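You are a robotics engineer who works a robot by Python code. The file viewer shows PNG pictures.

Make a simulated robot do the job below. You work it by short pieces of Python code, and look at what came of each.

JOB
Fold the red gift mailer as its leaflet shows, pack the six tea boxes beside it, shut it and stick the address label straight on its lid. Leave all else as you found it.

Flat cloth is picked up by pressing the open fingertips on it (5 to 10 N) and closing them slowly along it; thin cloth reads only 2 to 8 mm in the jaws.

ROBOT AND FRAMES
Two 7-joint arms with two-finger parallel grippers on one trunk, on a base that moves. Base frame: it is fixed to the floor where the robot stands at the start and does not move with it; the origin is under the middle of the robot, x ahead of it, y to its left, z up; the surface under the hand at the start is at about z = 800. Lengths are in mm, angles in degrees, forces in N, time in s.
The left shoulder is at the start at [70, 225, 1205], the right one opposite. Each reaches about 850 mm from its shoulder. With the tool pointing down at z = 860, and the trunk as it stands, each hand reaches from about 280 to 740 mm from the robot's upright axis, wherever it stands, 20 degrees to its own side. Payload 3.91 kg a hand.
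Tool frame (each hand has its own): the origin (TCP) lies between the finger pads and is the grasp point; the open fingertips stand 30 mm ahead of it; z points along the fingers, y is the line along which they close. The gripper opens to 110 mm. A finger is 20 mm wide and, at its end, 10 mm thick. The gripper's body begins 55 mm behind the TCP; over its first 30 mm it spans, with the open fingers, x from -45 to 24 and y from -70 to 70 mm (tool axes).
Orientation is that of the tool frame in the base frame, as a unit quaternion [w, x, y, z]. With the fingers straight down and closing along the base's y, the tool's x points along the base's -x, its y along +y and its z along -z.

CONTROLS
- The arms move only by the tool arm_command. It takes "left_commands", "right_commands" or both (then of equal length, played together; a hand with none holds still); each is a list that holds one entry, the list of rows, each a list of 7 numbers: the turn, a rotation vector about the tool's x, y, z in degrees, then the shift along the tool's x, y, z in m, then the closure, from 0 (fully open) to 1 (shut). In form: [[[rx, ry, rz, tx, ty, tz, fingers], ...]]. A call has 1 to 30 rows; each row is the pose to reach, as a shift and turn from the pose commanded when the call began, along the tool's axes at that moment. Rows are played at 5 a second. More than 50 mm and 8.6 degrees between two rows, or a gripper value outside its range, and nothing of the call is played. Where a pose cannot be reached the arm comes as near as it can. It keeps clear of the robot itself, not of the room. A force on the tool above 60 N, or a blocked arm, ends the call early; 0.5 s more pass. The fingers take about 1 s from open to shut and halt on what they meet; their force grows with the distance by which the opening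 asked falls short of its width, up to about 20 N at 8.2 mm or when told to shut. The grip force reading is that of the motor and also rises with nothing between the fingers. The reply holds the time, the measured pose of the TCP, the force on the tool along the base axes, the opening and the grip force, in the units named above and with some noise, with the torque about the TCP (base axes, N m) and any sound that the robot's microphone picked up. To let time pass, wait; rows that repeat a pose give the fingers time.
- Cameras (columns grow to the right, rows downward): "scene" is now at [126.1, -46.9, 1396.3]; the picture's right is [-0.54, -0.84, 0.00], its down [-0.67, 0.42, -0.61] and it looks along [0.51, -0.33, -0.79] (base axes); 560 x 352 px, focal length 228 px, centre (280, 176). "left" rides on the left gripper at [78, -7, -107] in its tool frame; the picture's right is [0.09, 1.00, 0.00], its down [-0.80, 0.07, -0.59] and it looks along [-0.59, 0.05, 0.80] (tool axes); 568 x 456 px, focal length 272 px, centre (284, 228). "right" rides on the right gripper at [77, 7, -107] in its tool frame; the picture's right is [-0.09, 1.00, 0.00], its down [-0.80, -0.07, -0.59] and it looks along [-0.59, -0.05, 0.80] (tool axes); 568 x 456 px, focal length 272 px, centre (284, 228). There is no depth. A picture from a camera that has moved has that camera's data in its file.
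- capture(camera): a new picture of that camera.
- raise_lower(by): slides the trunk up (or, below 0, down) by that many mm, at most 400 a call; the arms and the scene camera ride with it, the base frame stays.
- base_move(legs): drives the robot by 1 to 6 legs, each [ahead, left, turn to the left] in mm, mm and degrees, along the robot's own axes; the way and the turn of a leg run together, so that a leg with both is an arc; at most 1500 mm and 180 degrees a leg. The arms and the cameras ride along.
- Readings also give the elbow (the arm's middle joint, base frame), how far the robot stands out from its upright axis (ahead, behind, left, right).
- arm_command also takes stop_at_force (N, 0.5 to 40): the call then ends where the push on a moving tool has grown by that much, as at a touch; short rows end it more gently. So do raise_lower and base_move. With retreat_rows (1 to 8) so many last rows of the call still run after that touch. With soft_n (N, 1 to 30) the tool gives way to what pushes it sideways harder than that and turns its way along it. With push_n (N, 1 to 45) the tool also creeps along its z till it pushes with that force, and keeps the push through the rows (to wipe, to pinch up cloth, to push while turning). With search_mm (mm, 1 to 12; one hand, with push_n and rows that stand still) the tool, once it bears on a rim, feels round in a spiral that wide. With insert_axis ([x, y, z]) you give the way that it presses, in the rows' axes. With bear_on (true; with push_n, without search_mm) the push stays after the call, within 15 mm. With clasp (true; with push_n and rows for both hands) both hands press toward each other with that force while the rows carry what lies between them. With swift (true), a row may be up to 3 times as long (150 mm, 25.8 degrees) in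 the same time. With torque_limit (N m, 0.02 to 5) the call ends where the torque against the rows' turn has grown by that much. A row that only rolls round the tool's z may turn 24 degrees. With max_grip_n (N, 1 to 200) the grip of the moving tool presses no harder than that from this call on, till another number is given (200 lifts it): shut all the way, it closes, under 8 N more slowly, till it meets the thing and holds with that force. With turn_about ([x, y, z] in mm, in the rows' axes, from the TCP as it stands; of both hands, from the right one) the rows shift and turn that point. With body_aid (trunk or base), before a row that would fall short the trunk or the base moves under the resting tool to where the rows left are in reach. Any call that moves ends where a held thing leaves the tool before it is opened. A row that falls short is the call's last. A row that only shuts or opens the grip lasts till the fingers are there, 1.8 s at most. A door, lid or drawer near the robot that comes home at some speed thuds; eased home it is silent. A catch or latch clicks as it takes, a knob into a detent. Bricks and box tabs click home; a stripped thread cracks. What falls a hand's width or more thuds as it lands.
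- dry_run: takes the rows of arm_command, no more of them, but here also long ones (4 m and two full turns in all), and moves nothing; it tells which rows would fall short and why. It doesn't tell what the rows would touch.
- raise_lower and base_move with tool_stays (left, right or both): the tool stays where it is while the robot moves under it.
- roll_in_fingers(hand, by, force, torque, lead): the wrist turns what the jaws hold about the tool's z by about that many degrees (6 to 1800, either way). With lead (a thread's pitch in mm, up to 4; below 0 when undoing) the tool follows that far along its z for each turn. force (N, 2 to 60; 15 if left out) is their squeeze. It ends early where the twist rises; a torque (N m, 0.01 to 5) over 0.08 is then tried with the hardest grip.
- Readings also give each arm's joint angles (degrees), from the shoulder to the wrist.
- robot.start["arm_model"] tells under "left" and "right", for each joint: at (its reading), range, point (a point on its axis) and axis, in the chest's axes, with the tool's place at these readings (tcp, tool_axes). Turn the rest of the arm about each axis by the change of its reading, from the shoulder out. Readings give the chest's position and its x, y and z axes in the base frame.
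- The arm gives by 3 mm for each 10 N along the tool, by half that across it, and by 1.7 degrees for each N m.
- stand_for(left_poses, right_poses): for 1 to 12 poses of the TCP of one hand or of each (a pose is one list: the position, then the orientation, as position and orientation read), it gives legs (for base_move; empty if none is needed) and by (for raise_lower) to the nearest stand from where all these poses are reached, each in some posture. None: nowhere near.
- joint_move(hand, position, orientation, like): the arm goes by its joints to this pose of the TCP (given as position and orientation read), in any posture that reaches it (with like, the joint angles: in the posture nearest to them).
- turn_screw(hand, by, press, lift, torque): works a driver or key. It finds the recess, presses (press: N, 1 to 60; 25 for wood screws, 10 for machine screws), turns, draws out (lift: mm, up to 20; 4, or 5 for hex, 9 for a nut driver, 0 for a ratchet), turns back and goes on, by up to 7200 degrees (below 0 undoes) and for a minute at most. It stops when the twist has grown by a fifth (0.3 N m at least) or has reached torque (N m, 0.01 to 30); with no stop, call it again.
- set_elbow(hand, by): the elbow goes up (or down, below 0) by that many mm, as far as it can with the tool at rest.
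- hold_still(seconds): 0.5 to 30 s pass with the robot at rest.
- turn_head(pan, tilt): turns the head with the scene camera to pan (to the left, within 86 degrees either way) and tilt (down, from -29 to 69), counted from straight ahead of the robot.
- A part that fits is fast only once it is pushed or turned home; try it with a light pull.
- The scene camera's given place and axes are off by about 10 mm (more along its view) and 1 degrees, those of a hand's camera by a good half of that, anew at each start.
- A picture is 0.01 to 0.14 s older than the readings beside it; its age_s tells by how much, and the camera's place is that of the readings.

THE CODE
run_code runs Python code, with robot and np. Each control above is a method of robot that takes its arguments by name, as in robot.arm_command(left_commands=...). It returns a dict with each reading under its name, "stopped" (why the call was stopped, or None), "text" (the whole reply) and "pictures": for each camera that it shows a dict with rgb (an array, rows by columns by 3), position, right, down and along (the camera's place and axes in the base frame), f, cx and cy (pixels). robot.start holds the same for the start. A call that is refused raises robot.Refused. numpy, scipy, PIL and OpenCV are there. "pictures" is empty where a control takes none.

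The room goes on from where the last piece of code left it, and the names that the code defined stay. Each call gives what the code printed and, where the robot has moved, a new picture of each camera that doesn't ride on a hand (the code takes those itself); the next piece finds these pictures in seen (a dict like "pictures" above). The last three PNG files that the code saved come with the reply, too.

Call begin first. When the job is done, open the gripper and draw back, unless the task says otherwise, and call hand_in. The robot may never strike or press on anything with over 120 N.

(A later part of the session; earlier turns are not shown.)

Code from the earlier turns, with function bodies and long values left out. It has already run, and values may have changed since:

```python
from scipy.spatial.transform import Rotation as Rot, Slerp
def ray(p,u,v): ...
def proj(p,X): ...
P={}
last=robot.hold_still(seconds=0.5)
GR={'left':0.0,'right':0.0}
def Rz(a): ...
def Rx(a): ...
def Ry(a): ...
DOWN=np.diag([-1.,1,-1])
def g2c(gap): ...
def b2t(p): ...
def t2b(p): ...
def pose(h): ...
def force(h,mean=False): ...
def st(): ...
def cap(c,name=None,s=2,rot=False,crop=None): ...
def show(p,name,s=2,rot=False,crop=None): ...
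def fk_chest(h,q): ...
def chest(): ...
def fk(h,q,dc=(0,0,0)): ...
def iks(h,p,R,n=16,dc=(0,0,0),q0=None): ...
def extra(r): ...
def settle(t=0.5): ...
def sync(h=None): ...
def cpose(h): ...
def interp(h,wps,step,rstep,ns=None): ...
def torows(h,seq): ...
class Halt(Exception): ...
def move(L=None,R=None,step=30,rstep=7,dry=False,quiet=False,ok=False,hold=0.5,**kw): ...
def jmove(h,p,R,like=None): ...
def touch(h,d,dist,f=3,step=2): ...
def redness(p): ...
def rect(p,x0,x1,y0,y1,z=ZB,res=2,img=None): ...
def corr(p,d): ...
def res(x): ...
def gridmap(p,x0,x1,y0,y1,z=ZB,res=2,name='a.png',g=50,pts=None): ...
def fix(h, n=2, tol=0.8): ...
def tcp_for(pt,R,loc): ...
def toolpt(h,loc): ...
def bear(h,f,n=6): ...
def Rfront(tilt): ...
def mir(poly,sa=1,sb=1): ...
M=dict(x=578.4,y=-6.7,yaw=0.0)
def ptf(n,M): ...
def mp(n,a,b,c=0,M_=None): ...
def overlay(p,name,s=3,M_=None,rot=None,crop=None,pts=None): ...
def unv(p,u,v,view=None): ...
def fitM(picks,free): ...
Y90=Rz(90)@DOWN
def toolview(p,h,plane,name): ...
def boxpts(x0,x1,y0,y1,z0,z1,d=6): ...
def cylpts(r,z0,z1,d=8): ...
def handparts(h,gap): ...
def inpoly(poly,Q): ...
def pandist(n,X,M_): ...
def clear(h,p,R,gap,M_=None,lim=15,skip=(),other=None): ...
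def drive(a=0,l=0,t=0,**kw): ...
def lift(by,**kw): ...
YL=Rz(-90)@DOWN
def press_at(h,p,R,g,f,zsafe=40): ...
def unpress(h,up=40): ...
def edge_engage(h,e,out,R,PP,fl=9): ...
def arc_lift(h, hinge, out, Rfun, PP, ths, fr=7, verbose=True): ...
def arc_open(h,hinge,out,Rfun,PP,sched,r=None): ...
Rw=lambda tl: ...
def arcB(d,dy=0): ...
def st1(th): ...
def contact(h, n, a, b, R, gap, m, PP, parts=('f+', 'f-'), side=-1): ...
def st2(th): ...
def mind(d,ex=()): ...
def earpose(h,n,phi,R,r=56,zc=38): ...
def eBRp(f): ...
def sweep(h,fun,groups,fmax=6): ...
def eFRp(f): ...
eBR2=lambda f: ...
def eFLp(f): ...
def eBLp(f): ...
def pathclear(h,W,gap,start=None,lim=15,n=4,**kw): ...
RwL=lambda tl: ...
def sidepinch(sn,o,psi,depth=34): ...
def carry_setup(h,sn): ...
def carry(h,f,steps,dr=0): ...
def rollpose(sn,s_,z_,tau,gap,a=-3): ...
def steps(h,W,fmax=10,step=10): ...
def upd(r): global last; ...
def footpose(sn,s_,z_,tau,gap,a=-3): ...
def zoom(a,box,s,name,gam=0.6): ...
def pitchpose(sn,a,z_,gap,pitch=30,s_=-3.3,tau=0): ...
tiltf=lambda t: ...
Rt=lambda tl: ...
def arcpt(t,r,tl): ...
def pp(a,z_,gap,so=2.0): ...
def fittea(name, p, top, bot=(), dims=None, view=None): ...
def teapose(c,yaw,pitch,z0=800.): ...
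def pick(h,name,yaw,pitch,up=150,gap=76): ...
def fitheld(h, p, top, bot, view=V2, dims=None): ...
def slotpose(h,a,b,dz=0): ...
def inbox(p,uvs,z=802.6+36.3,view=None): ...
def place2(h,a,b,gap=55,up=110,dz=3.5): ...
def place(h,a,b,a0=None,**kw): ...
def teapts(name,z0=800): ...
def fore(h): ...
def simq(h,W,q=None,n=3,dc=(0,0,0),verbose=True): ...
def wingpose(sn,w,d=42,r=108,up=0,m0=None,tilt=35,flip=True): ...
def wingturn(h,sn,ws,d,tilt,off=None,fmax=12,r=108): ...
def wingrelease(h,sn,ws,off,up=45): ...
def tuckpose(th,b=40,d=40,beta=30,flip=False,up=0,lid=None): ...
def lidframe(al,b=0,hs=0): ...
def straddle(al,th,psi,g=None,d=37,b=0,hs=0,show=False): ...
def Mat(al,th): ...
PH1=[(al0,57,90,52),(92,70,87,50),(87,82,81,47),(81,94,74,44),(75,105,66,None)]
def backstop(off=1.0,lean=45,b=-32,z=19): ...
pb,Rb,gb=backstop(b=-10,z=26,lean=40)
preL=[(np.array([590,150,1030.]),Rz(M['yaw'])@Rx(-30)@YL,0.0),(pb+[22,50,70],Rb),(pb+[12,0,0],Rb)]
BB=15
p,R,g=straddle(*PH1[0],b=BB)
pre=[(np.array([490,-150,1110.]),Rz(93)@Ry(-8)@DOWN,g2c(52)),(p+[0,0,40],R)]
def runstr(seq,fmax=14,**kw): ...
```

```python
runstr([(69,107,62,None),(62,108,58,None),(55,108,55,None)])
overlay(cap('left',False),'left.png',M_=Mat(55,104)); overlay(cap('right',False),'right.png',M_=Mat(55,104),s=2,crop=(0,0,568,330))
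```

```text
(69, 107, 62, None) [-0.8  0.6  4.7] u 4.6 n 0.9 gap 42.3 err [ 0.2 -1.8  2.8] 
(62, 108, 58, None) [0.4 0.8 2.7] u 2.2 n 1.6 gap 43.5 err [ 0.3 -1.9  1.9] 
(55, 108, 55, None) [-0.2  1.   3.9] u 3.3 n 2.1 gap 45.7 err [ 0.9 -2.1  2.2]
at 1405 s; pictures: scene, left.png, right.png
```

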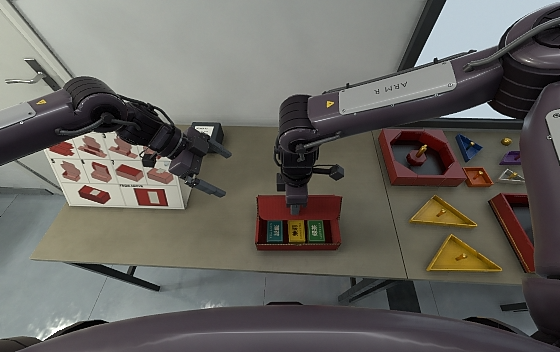

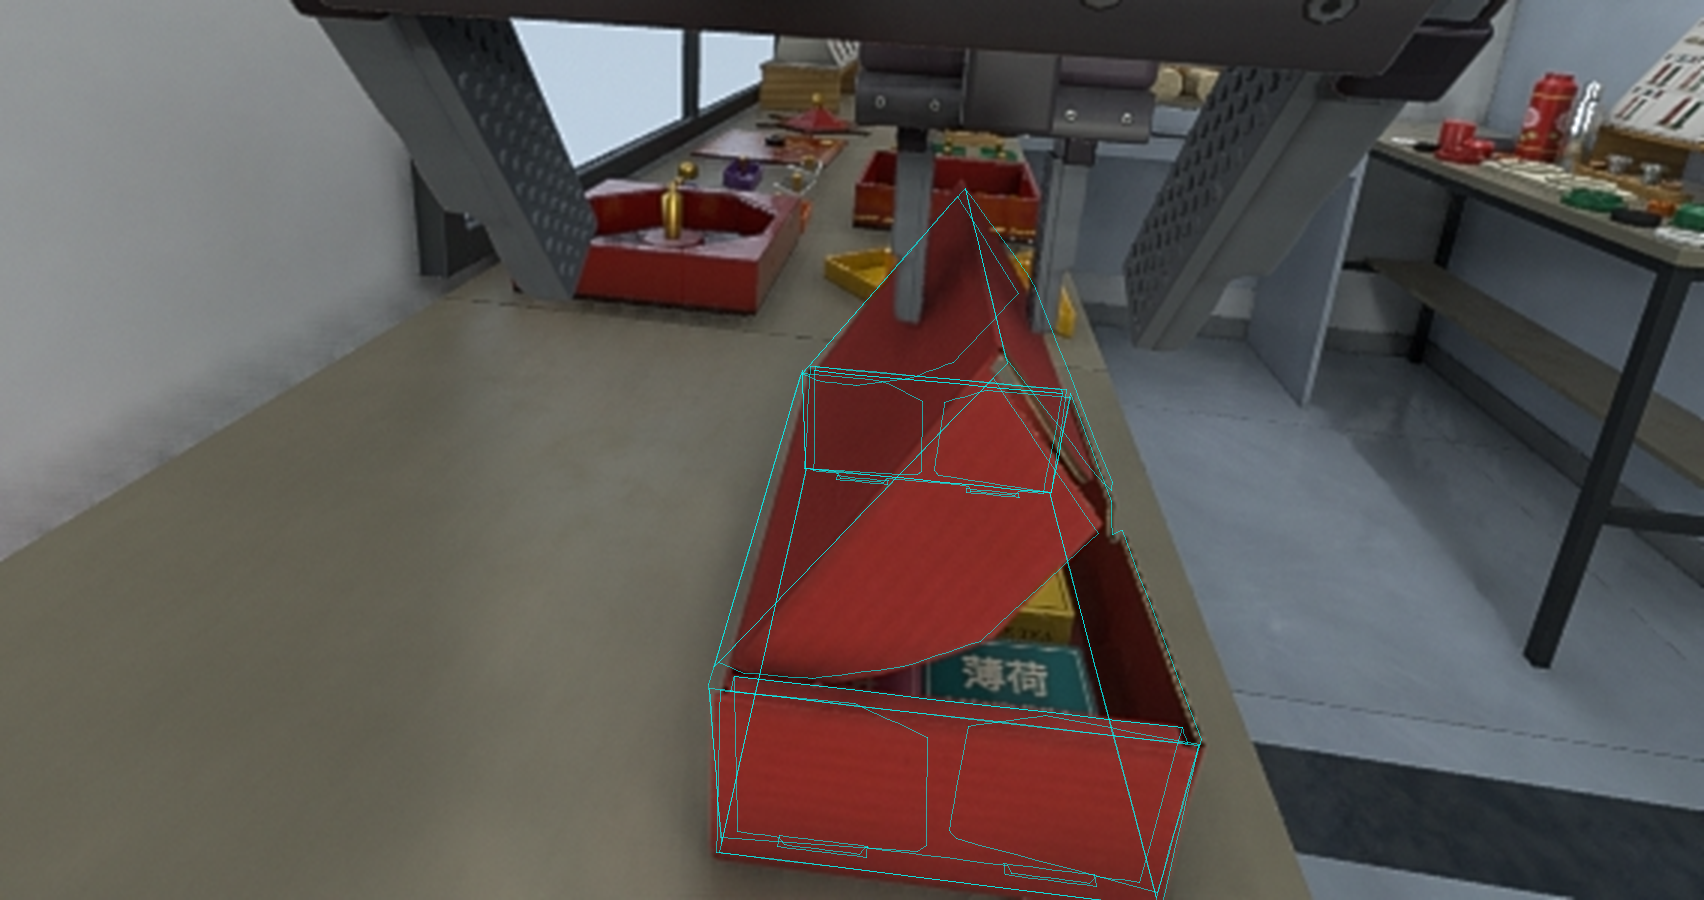

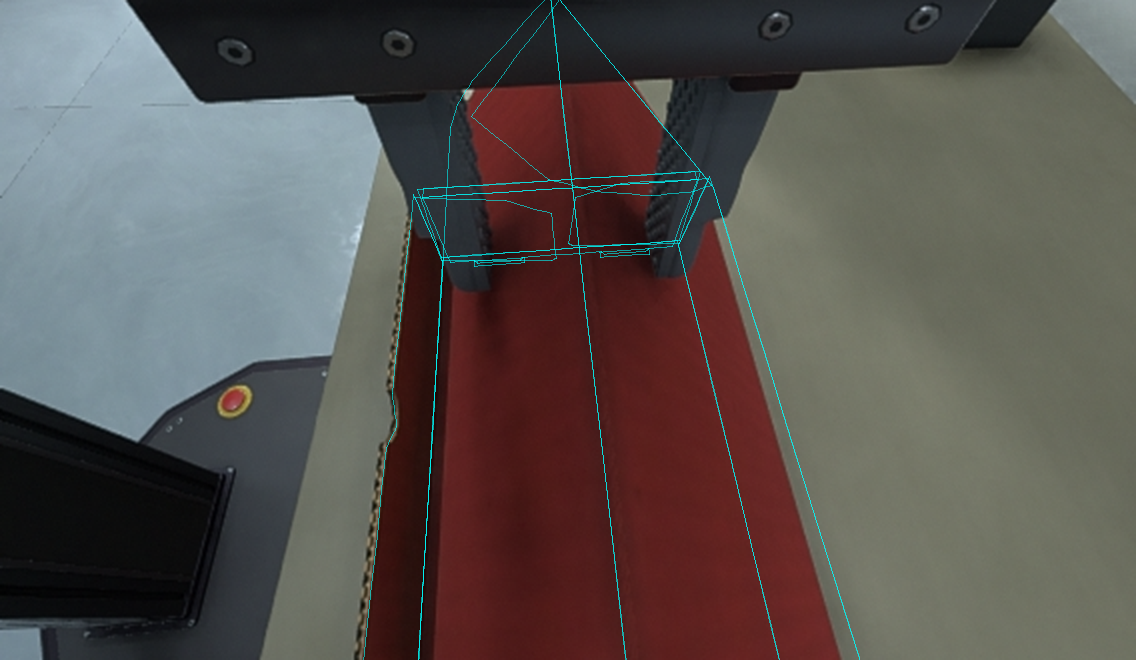

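```python
runstr([(a_,108,55,None) for a_ in (49,43,37,31)],fmax=10)
move(L=[(np.array([420,160,1000.]),Rz(-87)@Ry(-35)@DOWN)],quiet=True)
Mt=dict(M,B=89,lid=180-89-32,tuck=106)
cap('left','left.png',3,rot=True,crop=(0,0,568,300)); overlay(P['left'],'a.png',M_=Mt); overlay(cap('right',False),'right.png',M_=Mt,s=2,crop=(0,0,568,330))
```

```text
(49, 108, 55, None) [-1.7  0.9  4.5] u 4.5 n 1.7 gap 45.2 err [ 1.7 -3.3  2. ] 
(43, 108, 55, None) [-1.   1.7  3.7] u 3.2 n 2.1 gap 45.4 err [ 1.1 -3.2  1.5] 
(37, 108, 55, None) [-1.2 -1.7  2.1] u 2.2 n 0.9 gap 45.5 err [ 2.1 -4.1  2.3] 
(31, 108, 55, None) [-1.1 -0.1  2. ] u 2.0 n 1.1 gap 45.5 err [ 1.4 -1.9  2.6]
at 1413 s; pictures: scene, left.png, a.png, right.png
```

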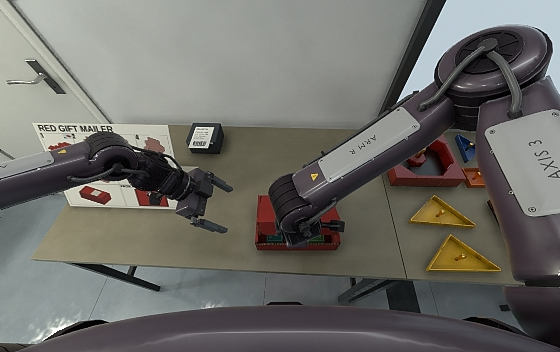

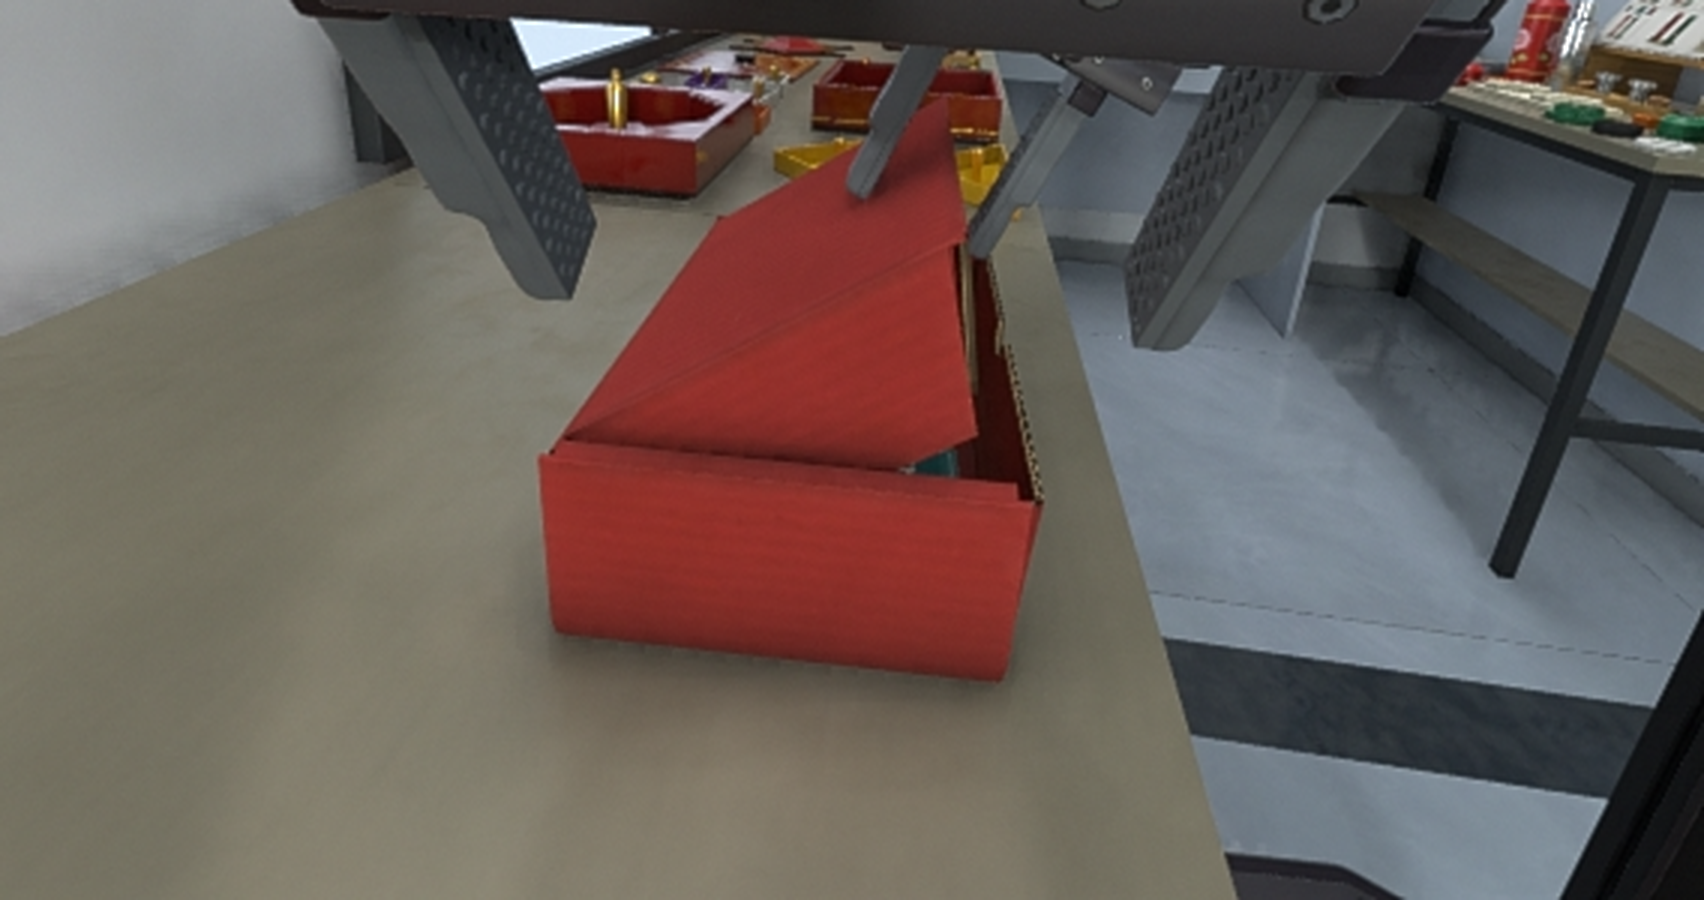

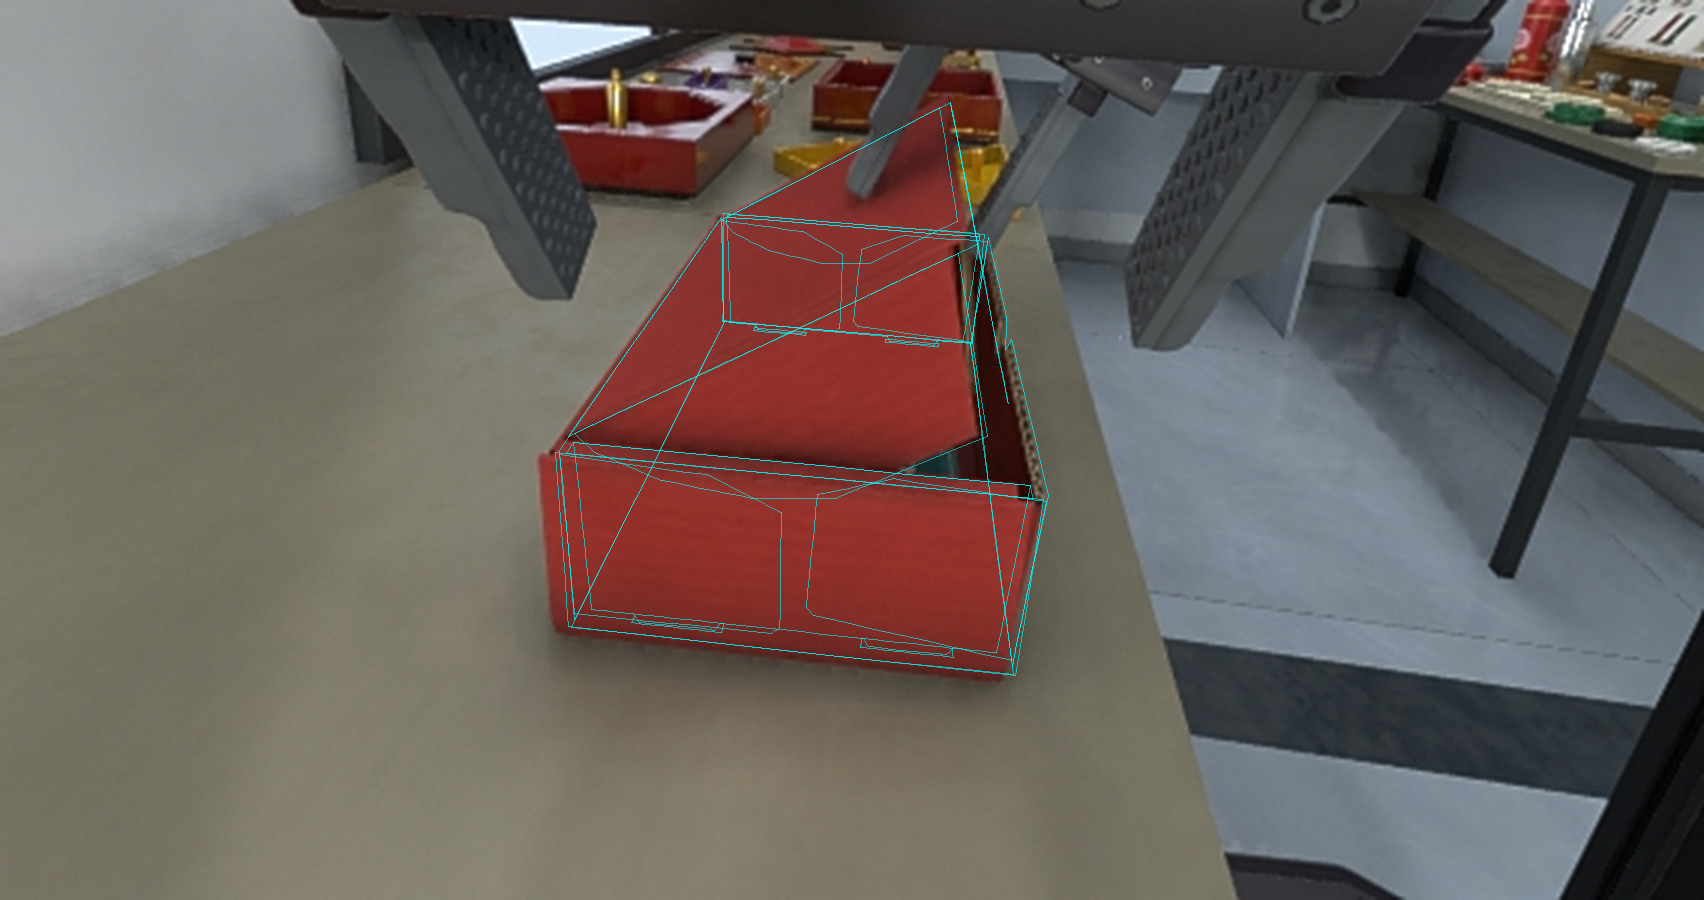

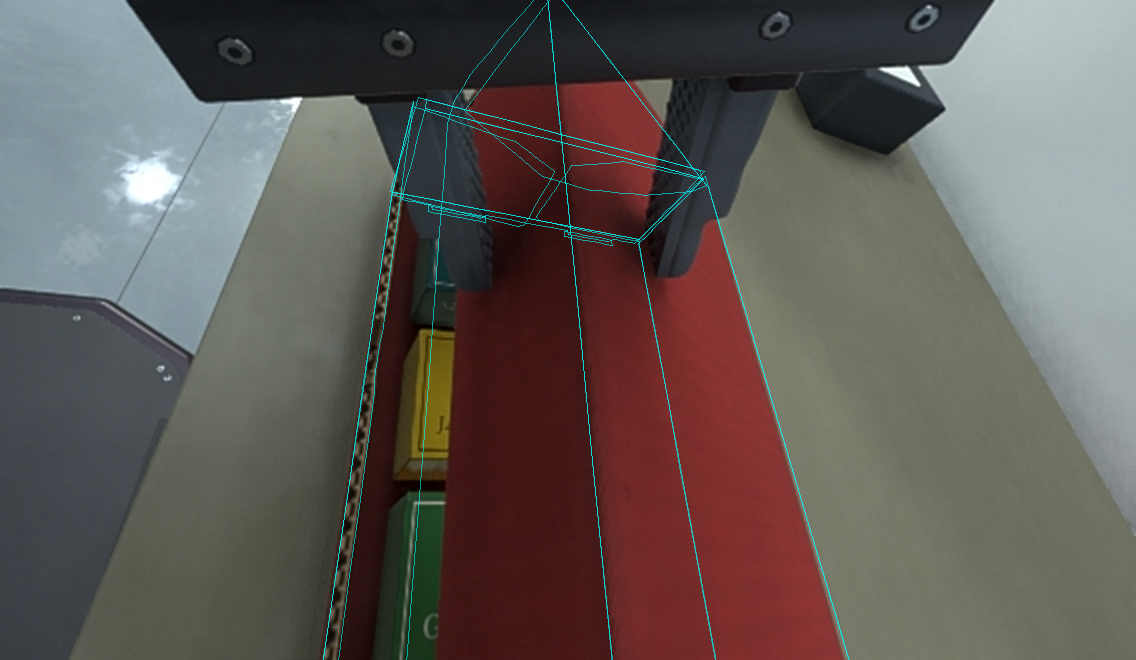

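```python
runstr([(26,107,55,None),(22,106,55,None),(18,106,55,None)],fmax=10); st()
cap('left','left.png',3,rot=True,crop=(0,0,568,300)); cap('right','right.png',2,rot=True,crop=(0,0,568,330))
```

```text
(26, 107, 55, None) [-1.1  0.1  1.6] u 1.7 n 1.0 gap 46.0 err [ 1.5 -2.1  1.2] 
(22, 106, 55, None) [-0.8 -0.1  1.7] u 1.4 n 1.3 gap 46.0 err [ 1.7 -3.4  1.6] 
(18, 106, 55, None) [-1.4 -0.1  1.7] u 1.8 n 1.2 gap 45.7 err [-0.6 -4.4  2.1] 
  left [420.  161.5 999.7] z [  3. -58. -82.] F [ 0.4 -0.1 -0.2] gap 110.2 gf 0.1 q [  87.   69. -108.  116.  -46.   14.   47.]
  right [383.1 -38.7 924.5] z [ 60.   3. -80.] F [-1.4 -0.1  1.7] gap 45.7 gf 0.8 q [  92.   -7. -133.  116.  -73.  -47.  130.]
at 1418 s; pictures: scene, left.png, right.png
```

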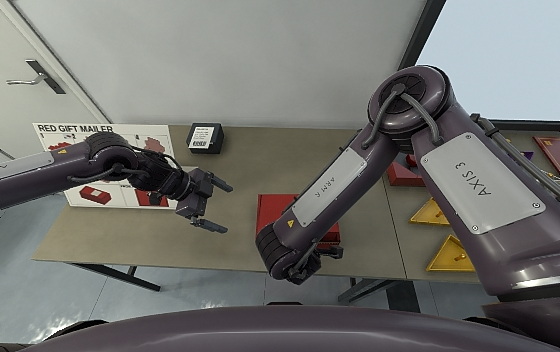

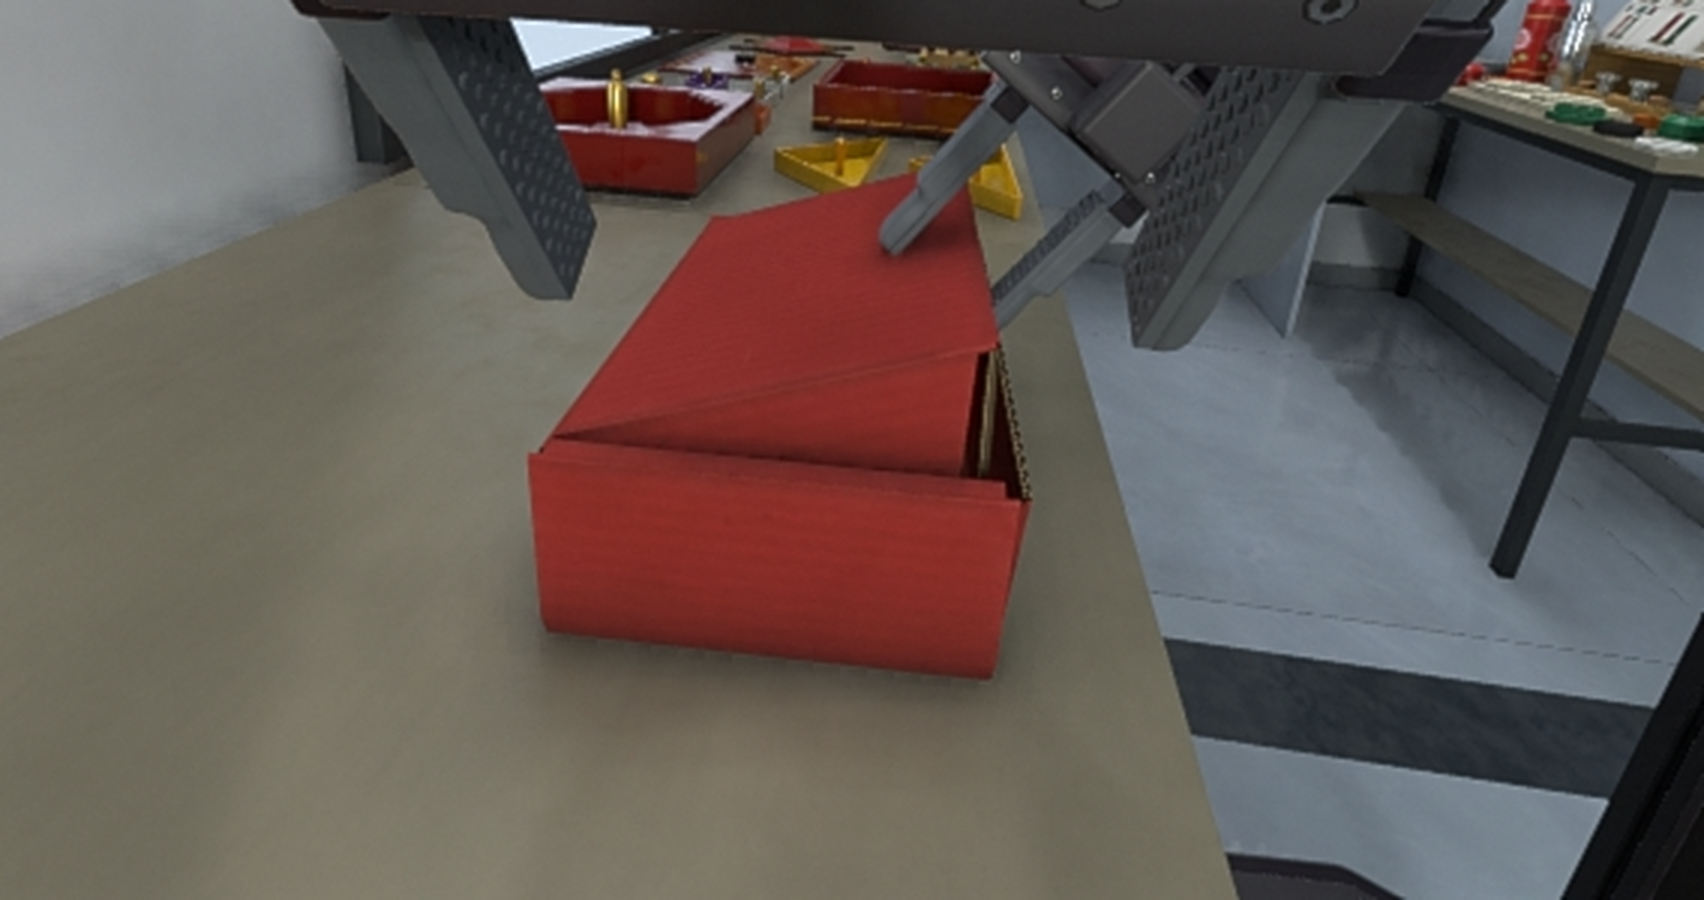

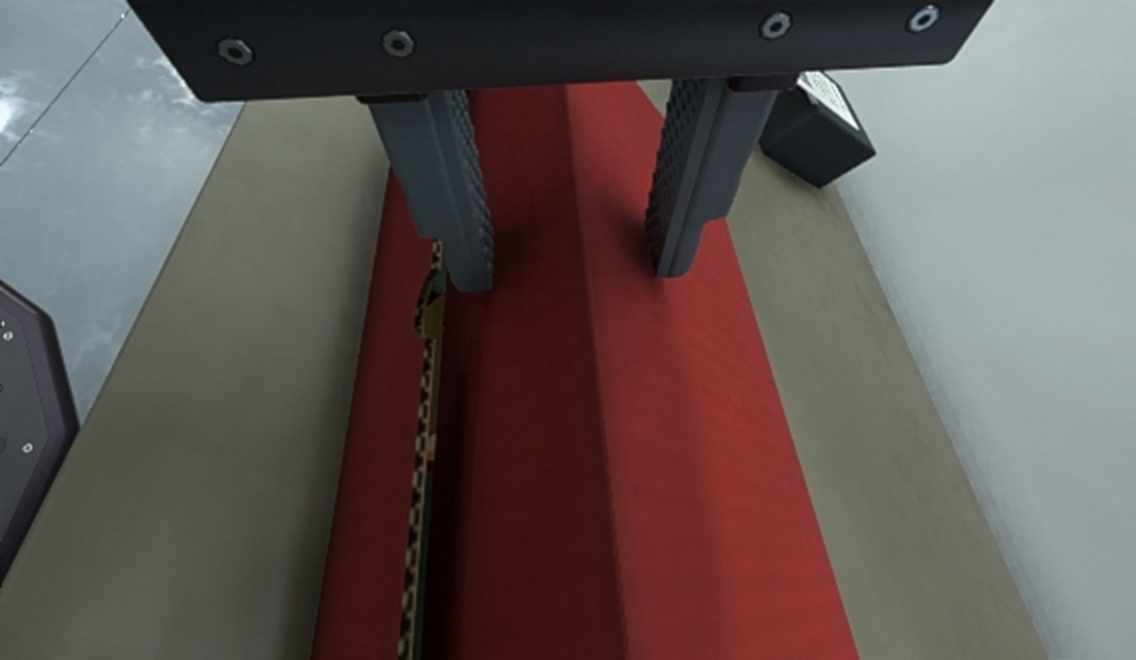

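```python
pl=P['left']
Mt=dict(M); M.update(B=89,lid=180-89-19,tuck=108)
fitM([(pl,'base',79,123.3,547,630),(pl,'base',-79,123.3,990,677),(pl,'oL',80,197,531,454),(pl,'oL',-80,197,1024,501),(pl,'oR',80,-197,712,217),(pl,'lid',306.5,112,995,347)],['x','y','yaw','lid'])
p,R=cpose('right'); g0=110*(1-GR['right']); B0=p+R@np.array([0,-g0/2,30])
H,U,N=lidframe(0,BB); v=B0-H; uB=np.hypot(v@U,v@N); aB=np.degrees(np.arctan2(v@N,v@U)); bB=v@np.cross(N,U); print(uB,aB,bB,g0)
def bpose(al,lean,g,u=None):
    H,U,N=lidframe(al,BB); pt=H+U*(u or uB)+np.cross(N,U)*bB
    R=Rz(M['yaw'])@Ry(-lean)@Y90
    return tcp_for(pt,R,[0,-g/2,30]),R,g2c(g)
print(bpose(aB,37,g0)[0]-p, np.degrees(Rot.from_matrix(bpose(aB,37,g0)[1].T@R).magnitude()))
for al,ln,g in ((aB-0.3,31,g0),(aB-0.6,24,g0),(aB-1,17,g0+4),(aB-1.3,12,62),(aB-1.6,10,80)):
    move(R=[bpose(al,ln,g)],step=8,rstep=4,quiet=True,hold=0,ok=True); settle(); print(round(al,1),ln,force('right',True),last['right_finger_gap'])
cap('left','left.png',3,rot=True,crop=(0,0,568,300)); cap('right','right.png',2,rot=True,crop=(0,0,568,330))
```

```text
{'x': 456.6, 'y': -43.2, 'yaw': 2.8, 'lid': 72.5} res [-0.5  0.1 -0.9 -0.4 -0.1 -0.1  0.7 -0.2  0.4  1.2  0.4 -0.1]
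122.53253993041885 18.221088751077776 2.5661820123181327 45.44334787638904
[-0.  0.  0.] 0.03781497973138915
17.9 31 [-0.7 -0.4  1.1] 45.4
17.6 24 [ 0.3 -0.1  0.8] 44.9
17.2 17 [ 0.3 -0.2  1.9] 50.0
16.9 12 [-0.3 -0.1  1.6] 62.0
16.6 10 [ 0.4 -0.   0.2] 79.8
at 1426 s; pictures: scene, left.png, right.png
```

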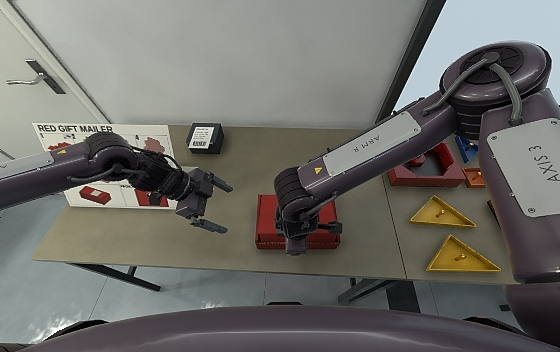

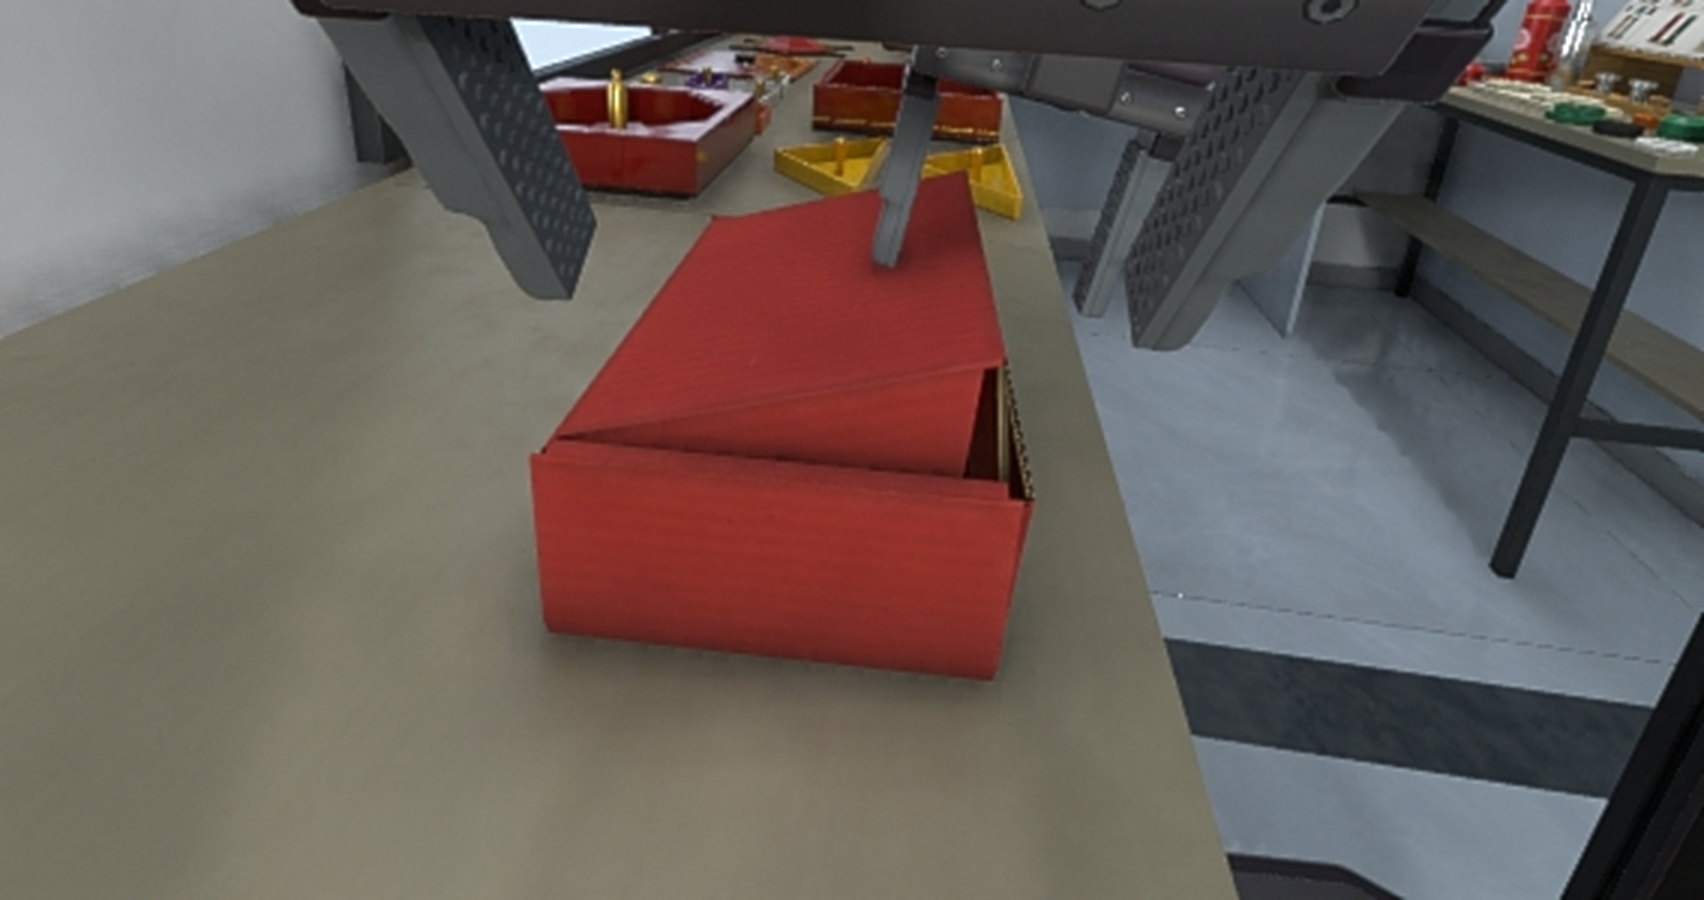

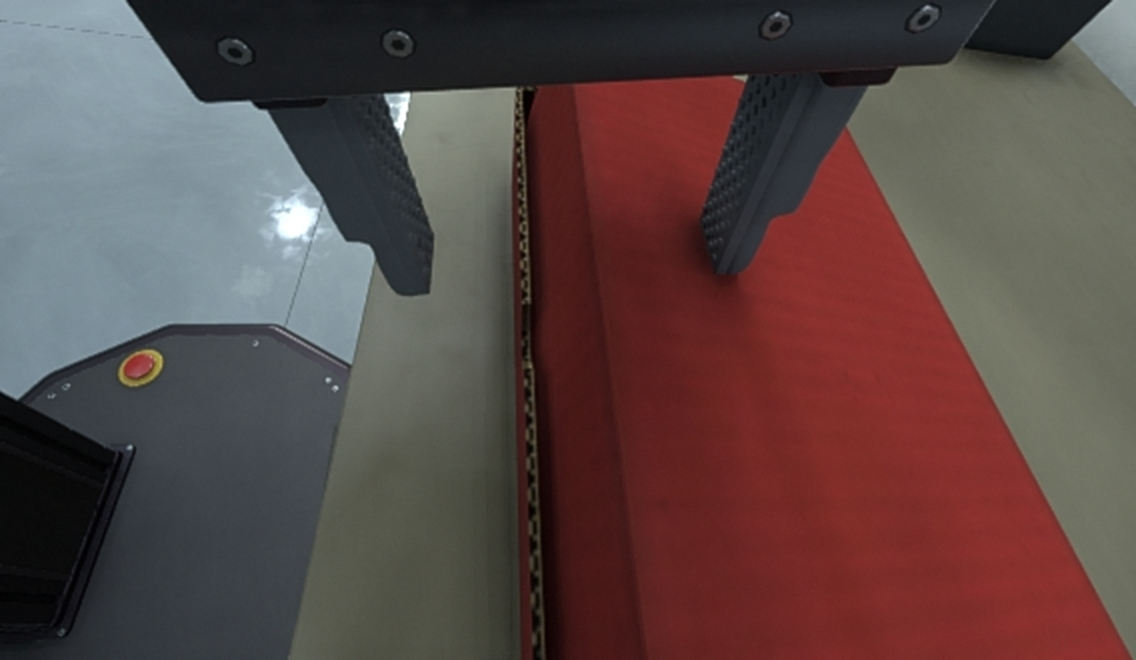

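```python
for al in (13,10,7,4.5,2.5,1,0):
    move(R=[bpose(al,8,80)],step=4,quiet=True,hold=0,ok=True); settle(); F=force('right',True); print(al,F,'Bz',toolpt('right',[0,-40,30])[2].round(1))
    if F[2]>10: break
cap('left','left.png',3,rot=True,crop=(0,0,568,300)); cap('right','right.png',2,rot=True,crop=(0,0,568,330))
```

```text
13 [0.4 0.7 1.1] Bz 901.8
10 [1.  0.8 1.1] Bz 895.6
7 [-0.6 -0.1  1.4] Bz 889.1
4.5 [ 0.1 -0.2  0.6] Bz 883.2
2.5 [-0.2 -0.4  0.9] Bz 879.5
1 [-0.5  0.4  1. ] Bz 876.1
0 [-0.5  0.3  1.1] Bz 874.3
at 1434 s; pictures: scene, left.png, right.png
```

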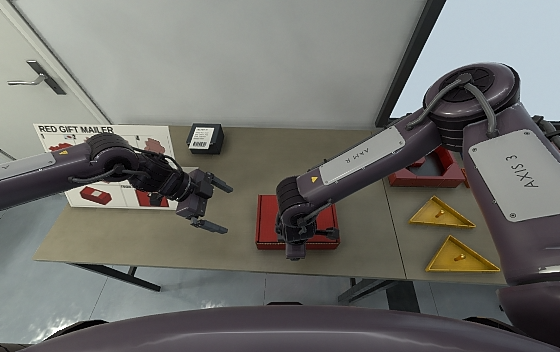

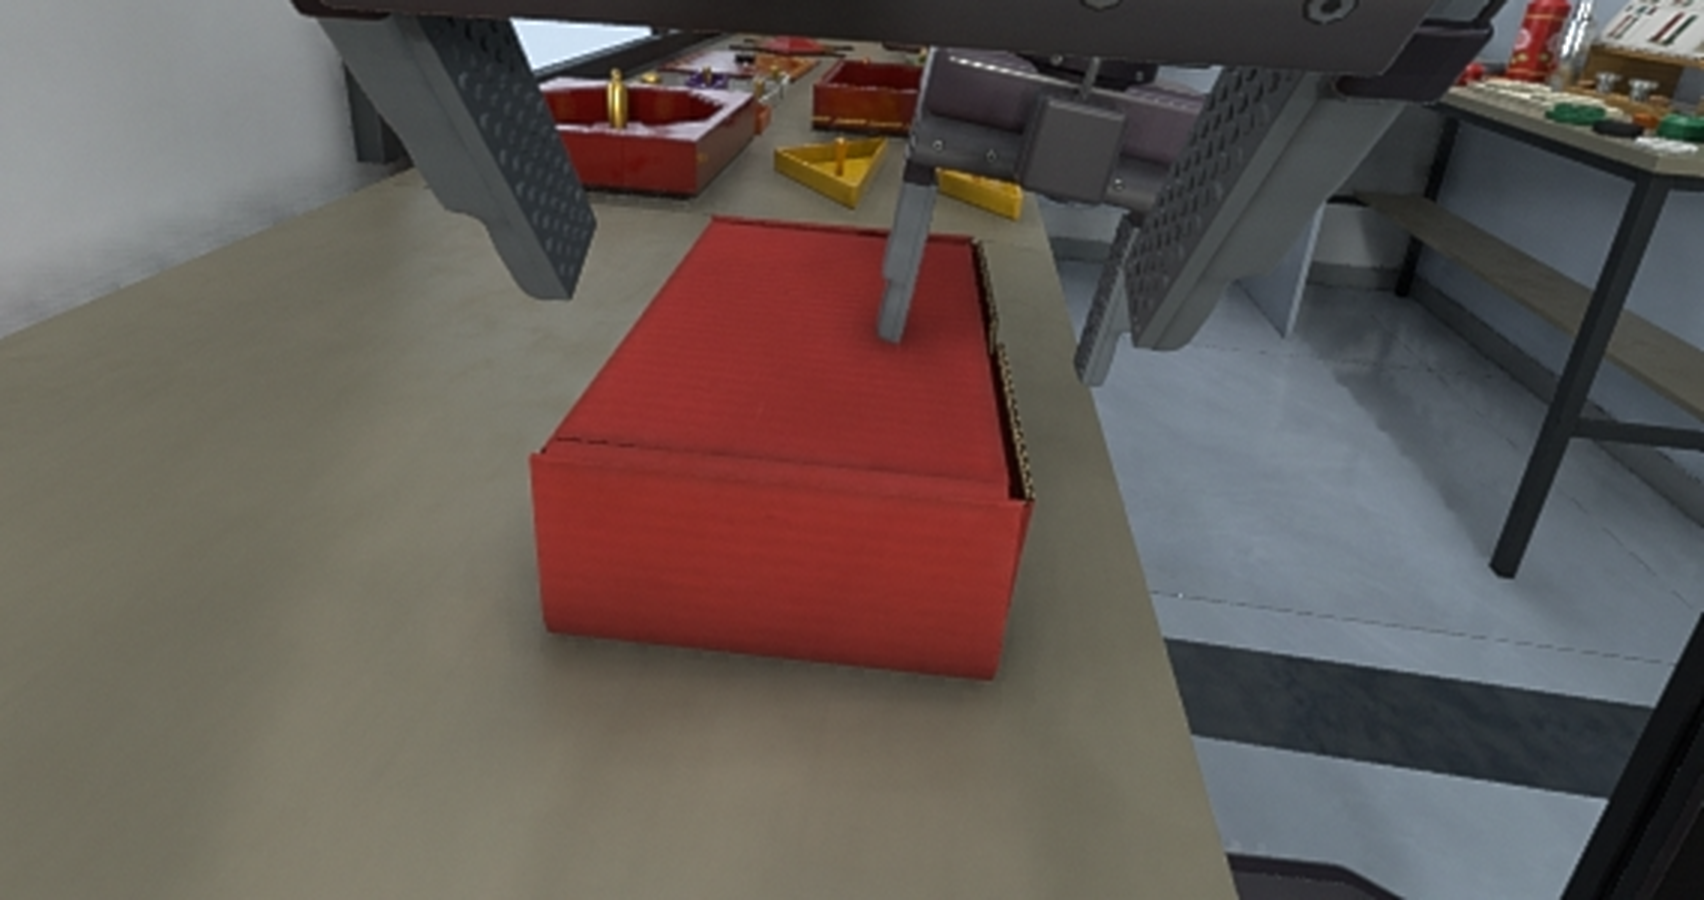

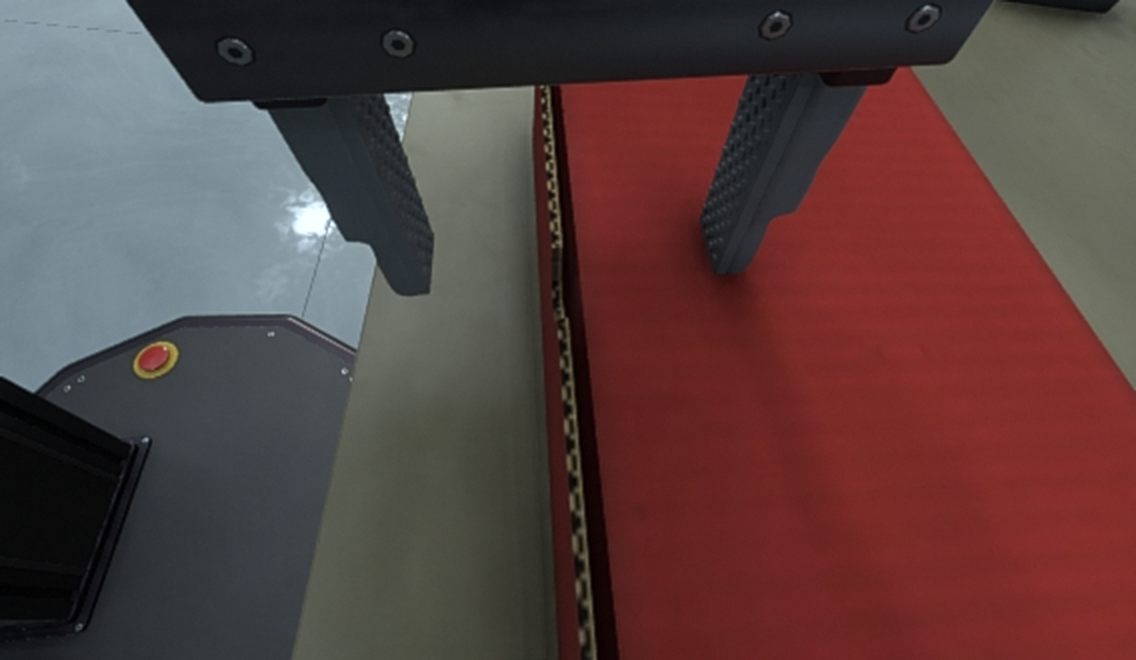

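```python
p,R=cpose('right'); move(R=[(p+[0,0,6],R),(p+[0,0,45],R)],step=6,quiet=True)
r=upd(robot.hold_still(seconds=8))
move(L=[(np.array([400,150,930.]),Rz(-87)@Ry(-55)@DOWN)],quiet=True)
cap('left','left.png',3,rot=True,crop=(0,0,568,300)); cap('right','right.png',2,rot=True,crop=(0,0,568,330))
```

```text
off target right [ 0.6 -3.2  1.1] 0.2 F [0.3 0.1 0.2]
at 1446 s; pictures: scene, left.png, right.png
```

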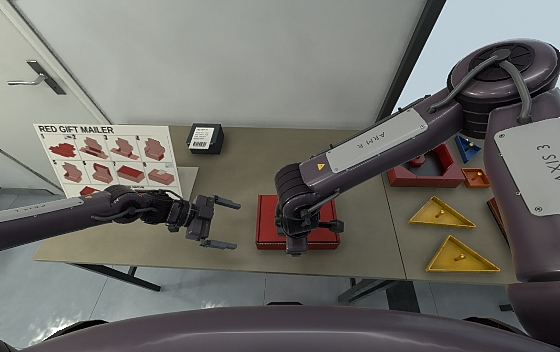

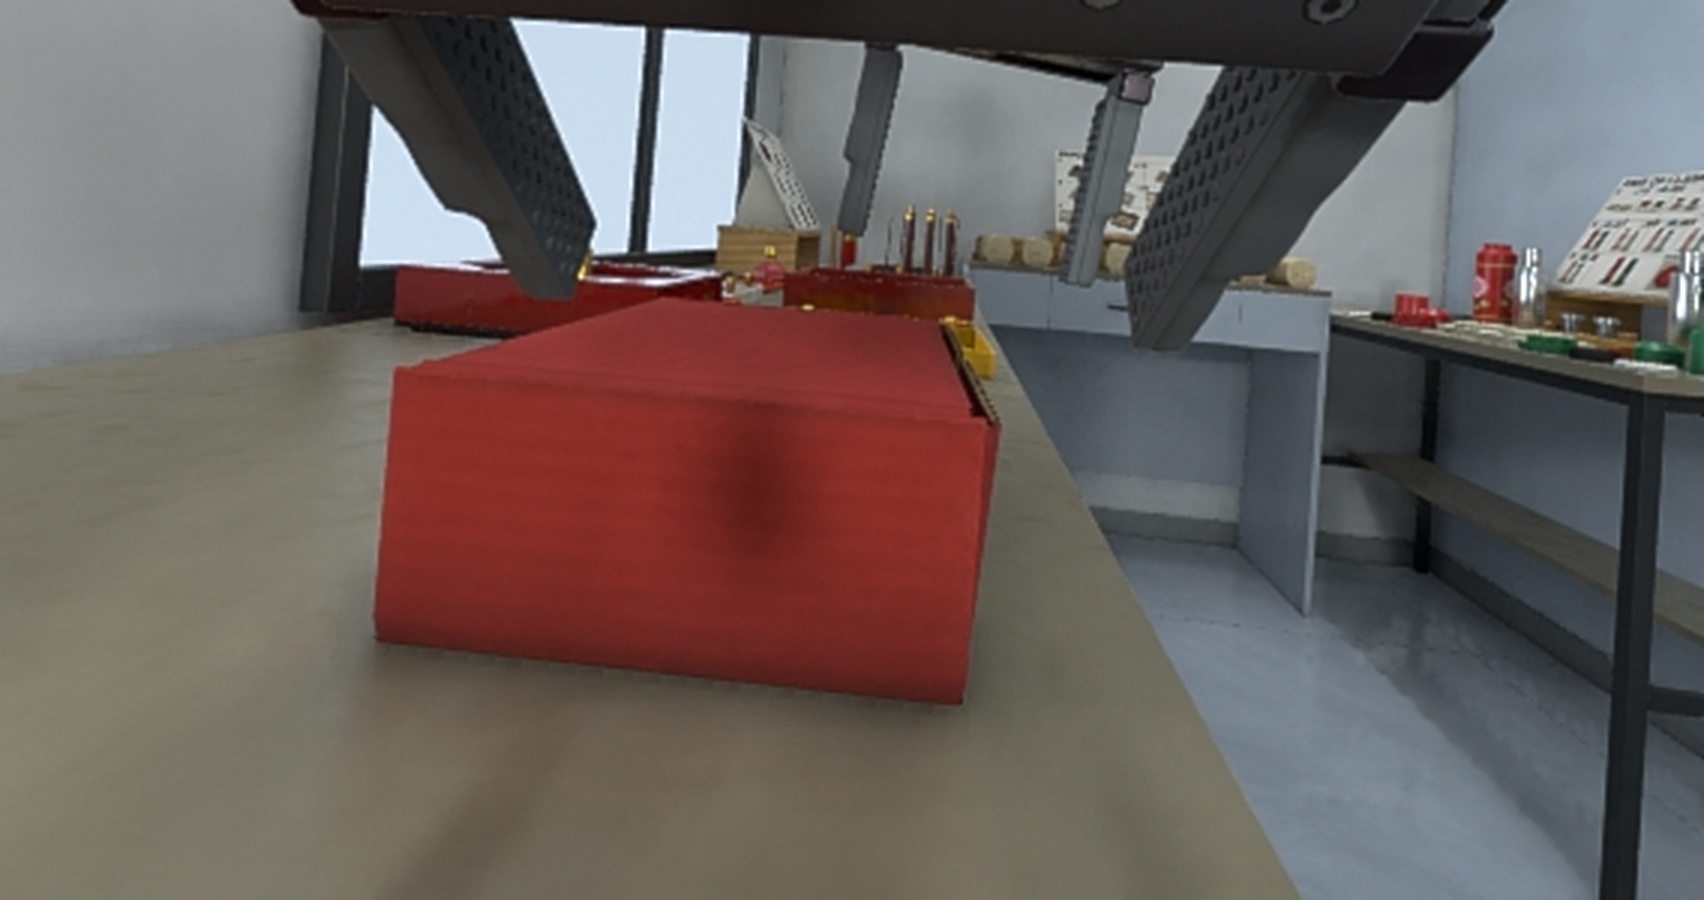

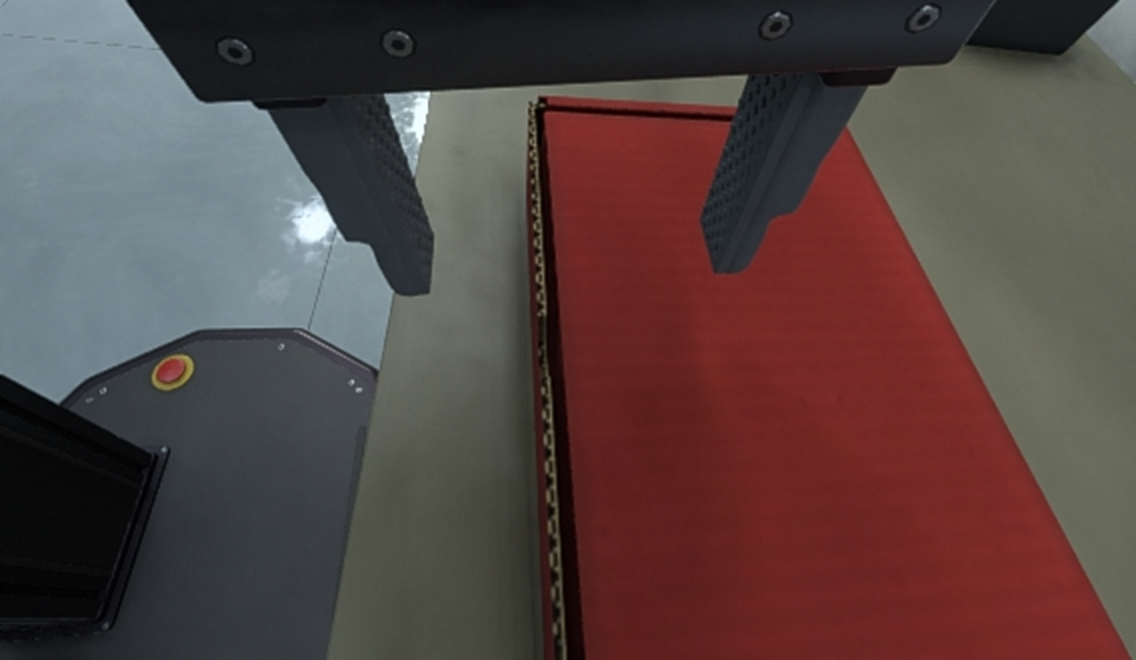

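```python
M.update(B=89,lid=91,tuck=90,wL=92,wR=92)
move(R=[(np.array([400,-60,1000.]),Y90),(np.array([400,-260,1060.]),Rz(70)@DOWN)],quiet=True)
W=[(np.array([400,190,1020.]),Rz(-70)@Ry(-25)@DOWN),(np.array([440,330,1030.]),Rz(-20)@Ry(-35)@DOWN),(np.array([500,430,1000.]),Ry(-42)@DOWN)]
print(pathclear('left',W,110,lim=25)); simq('left',W)
move(L=W,quiet=True)
cap('left','left.png',3,rot=True,crop=(0,0,568,300))
```

```text
off target right [ 0.6 -2.6 -1.2] 0.5 F [ 0.   0.1 -0. ]
{}
[  87   75 -103  126  -55    1   65] err 0.0 margin 18 j 4 elbow [ 164  491 1324]
[  85   97 -105  125  -38  -11   87] err 0.0 margin 19 j 4 elbow [  50  501 1330]
[  82   92 -110  109  -21  -15   93] err 0.0 margin 35 j 4 elbow [  76  502 1325]
  off target left [-0.9  2.5 -0.8] 0.2 F [0.2 0.2 0.2]
at 1454 s; pictures: scene, left.png
```

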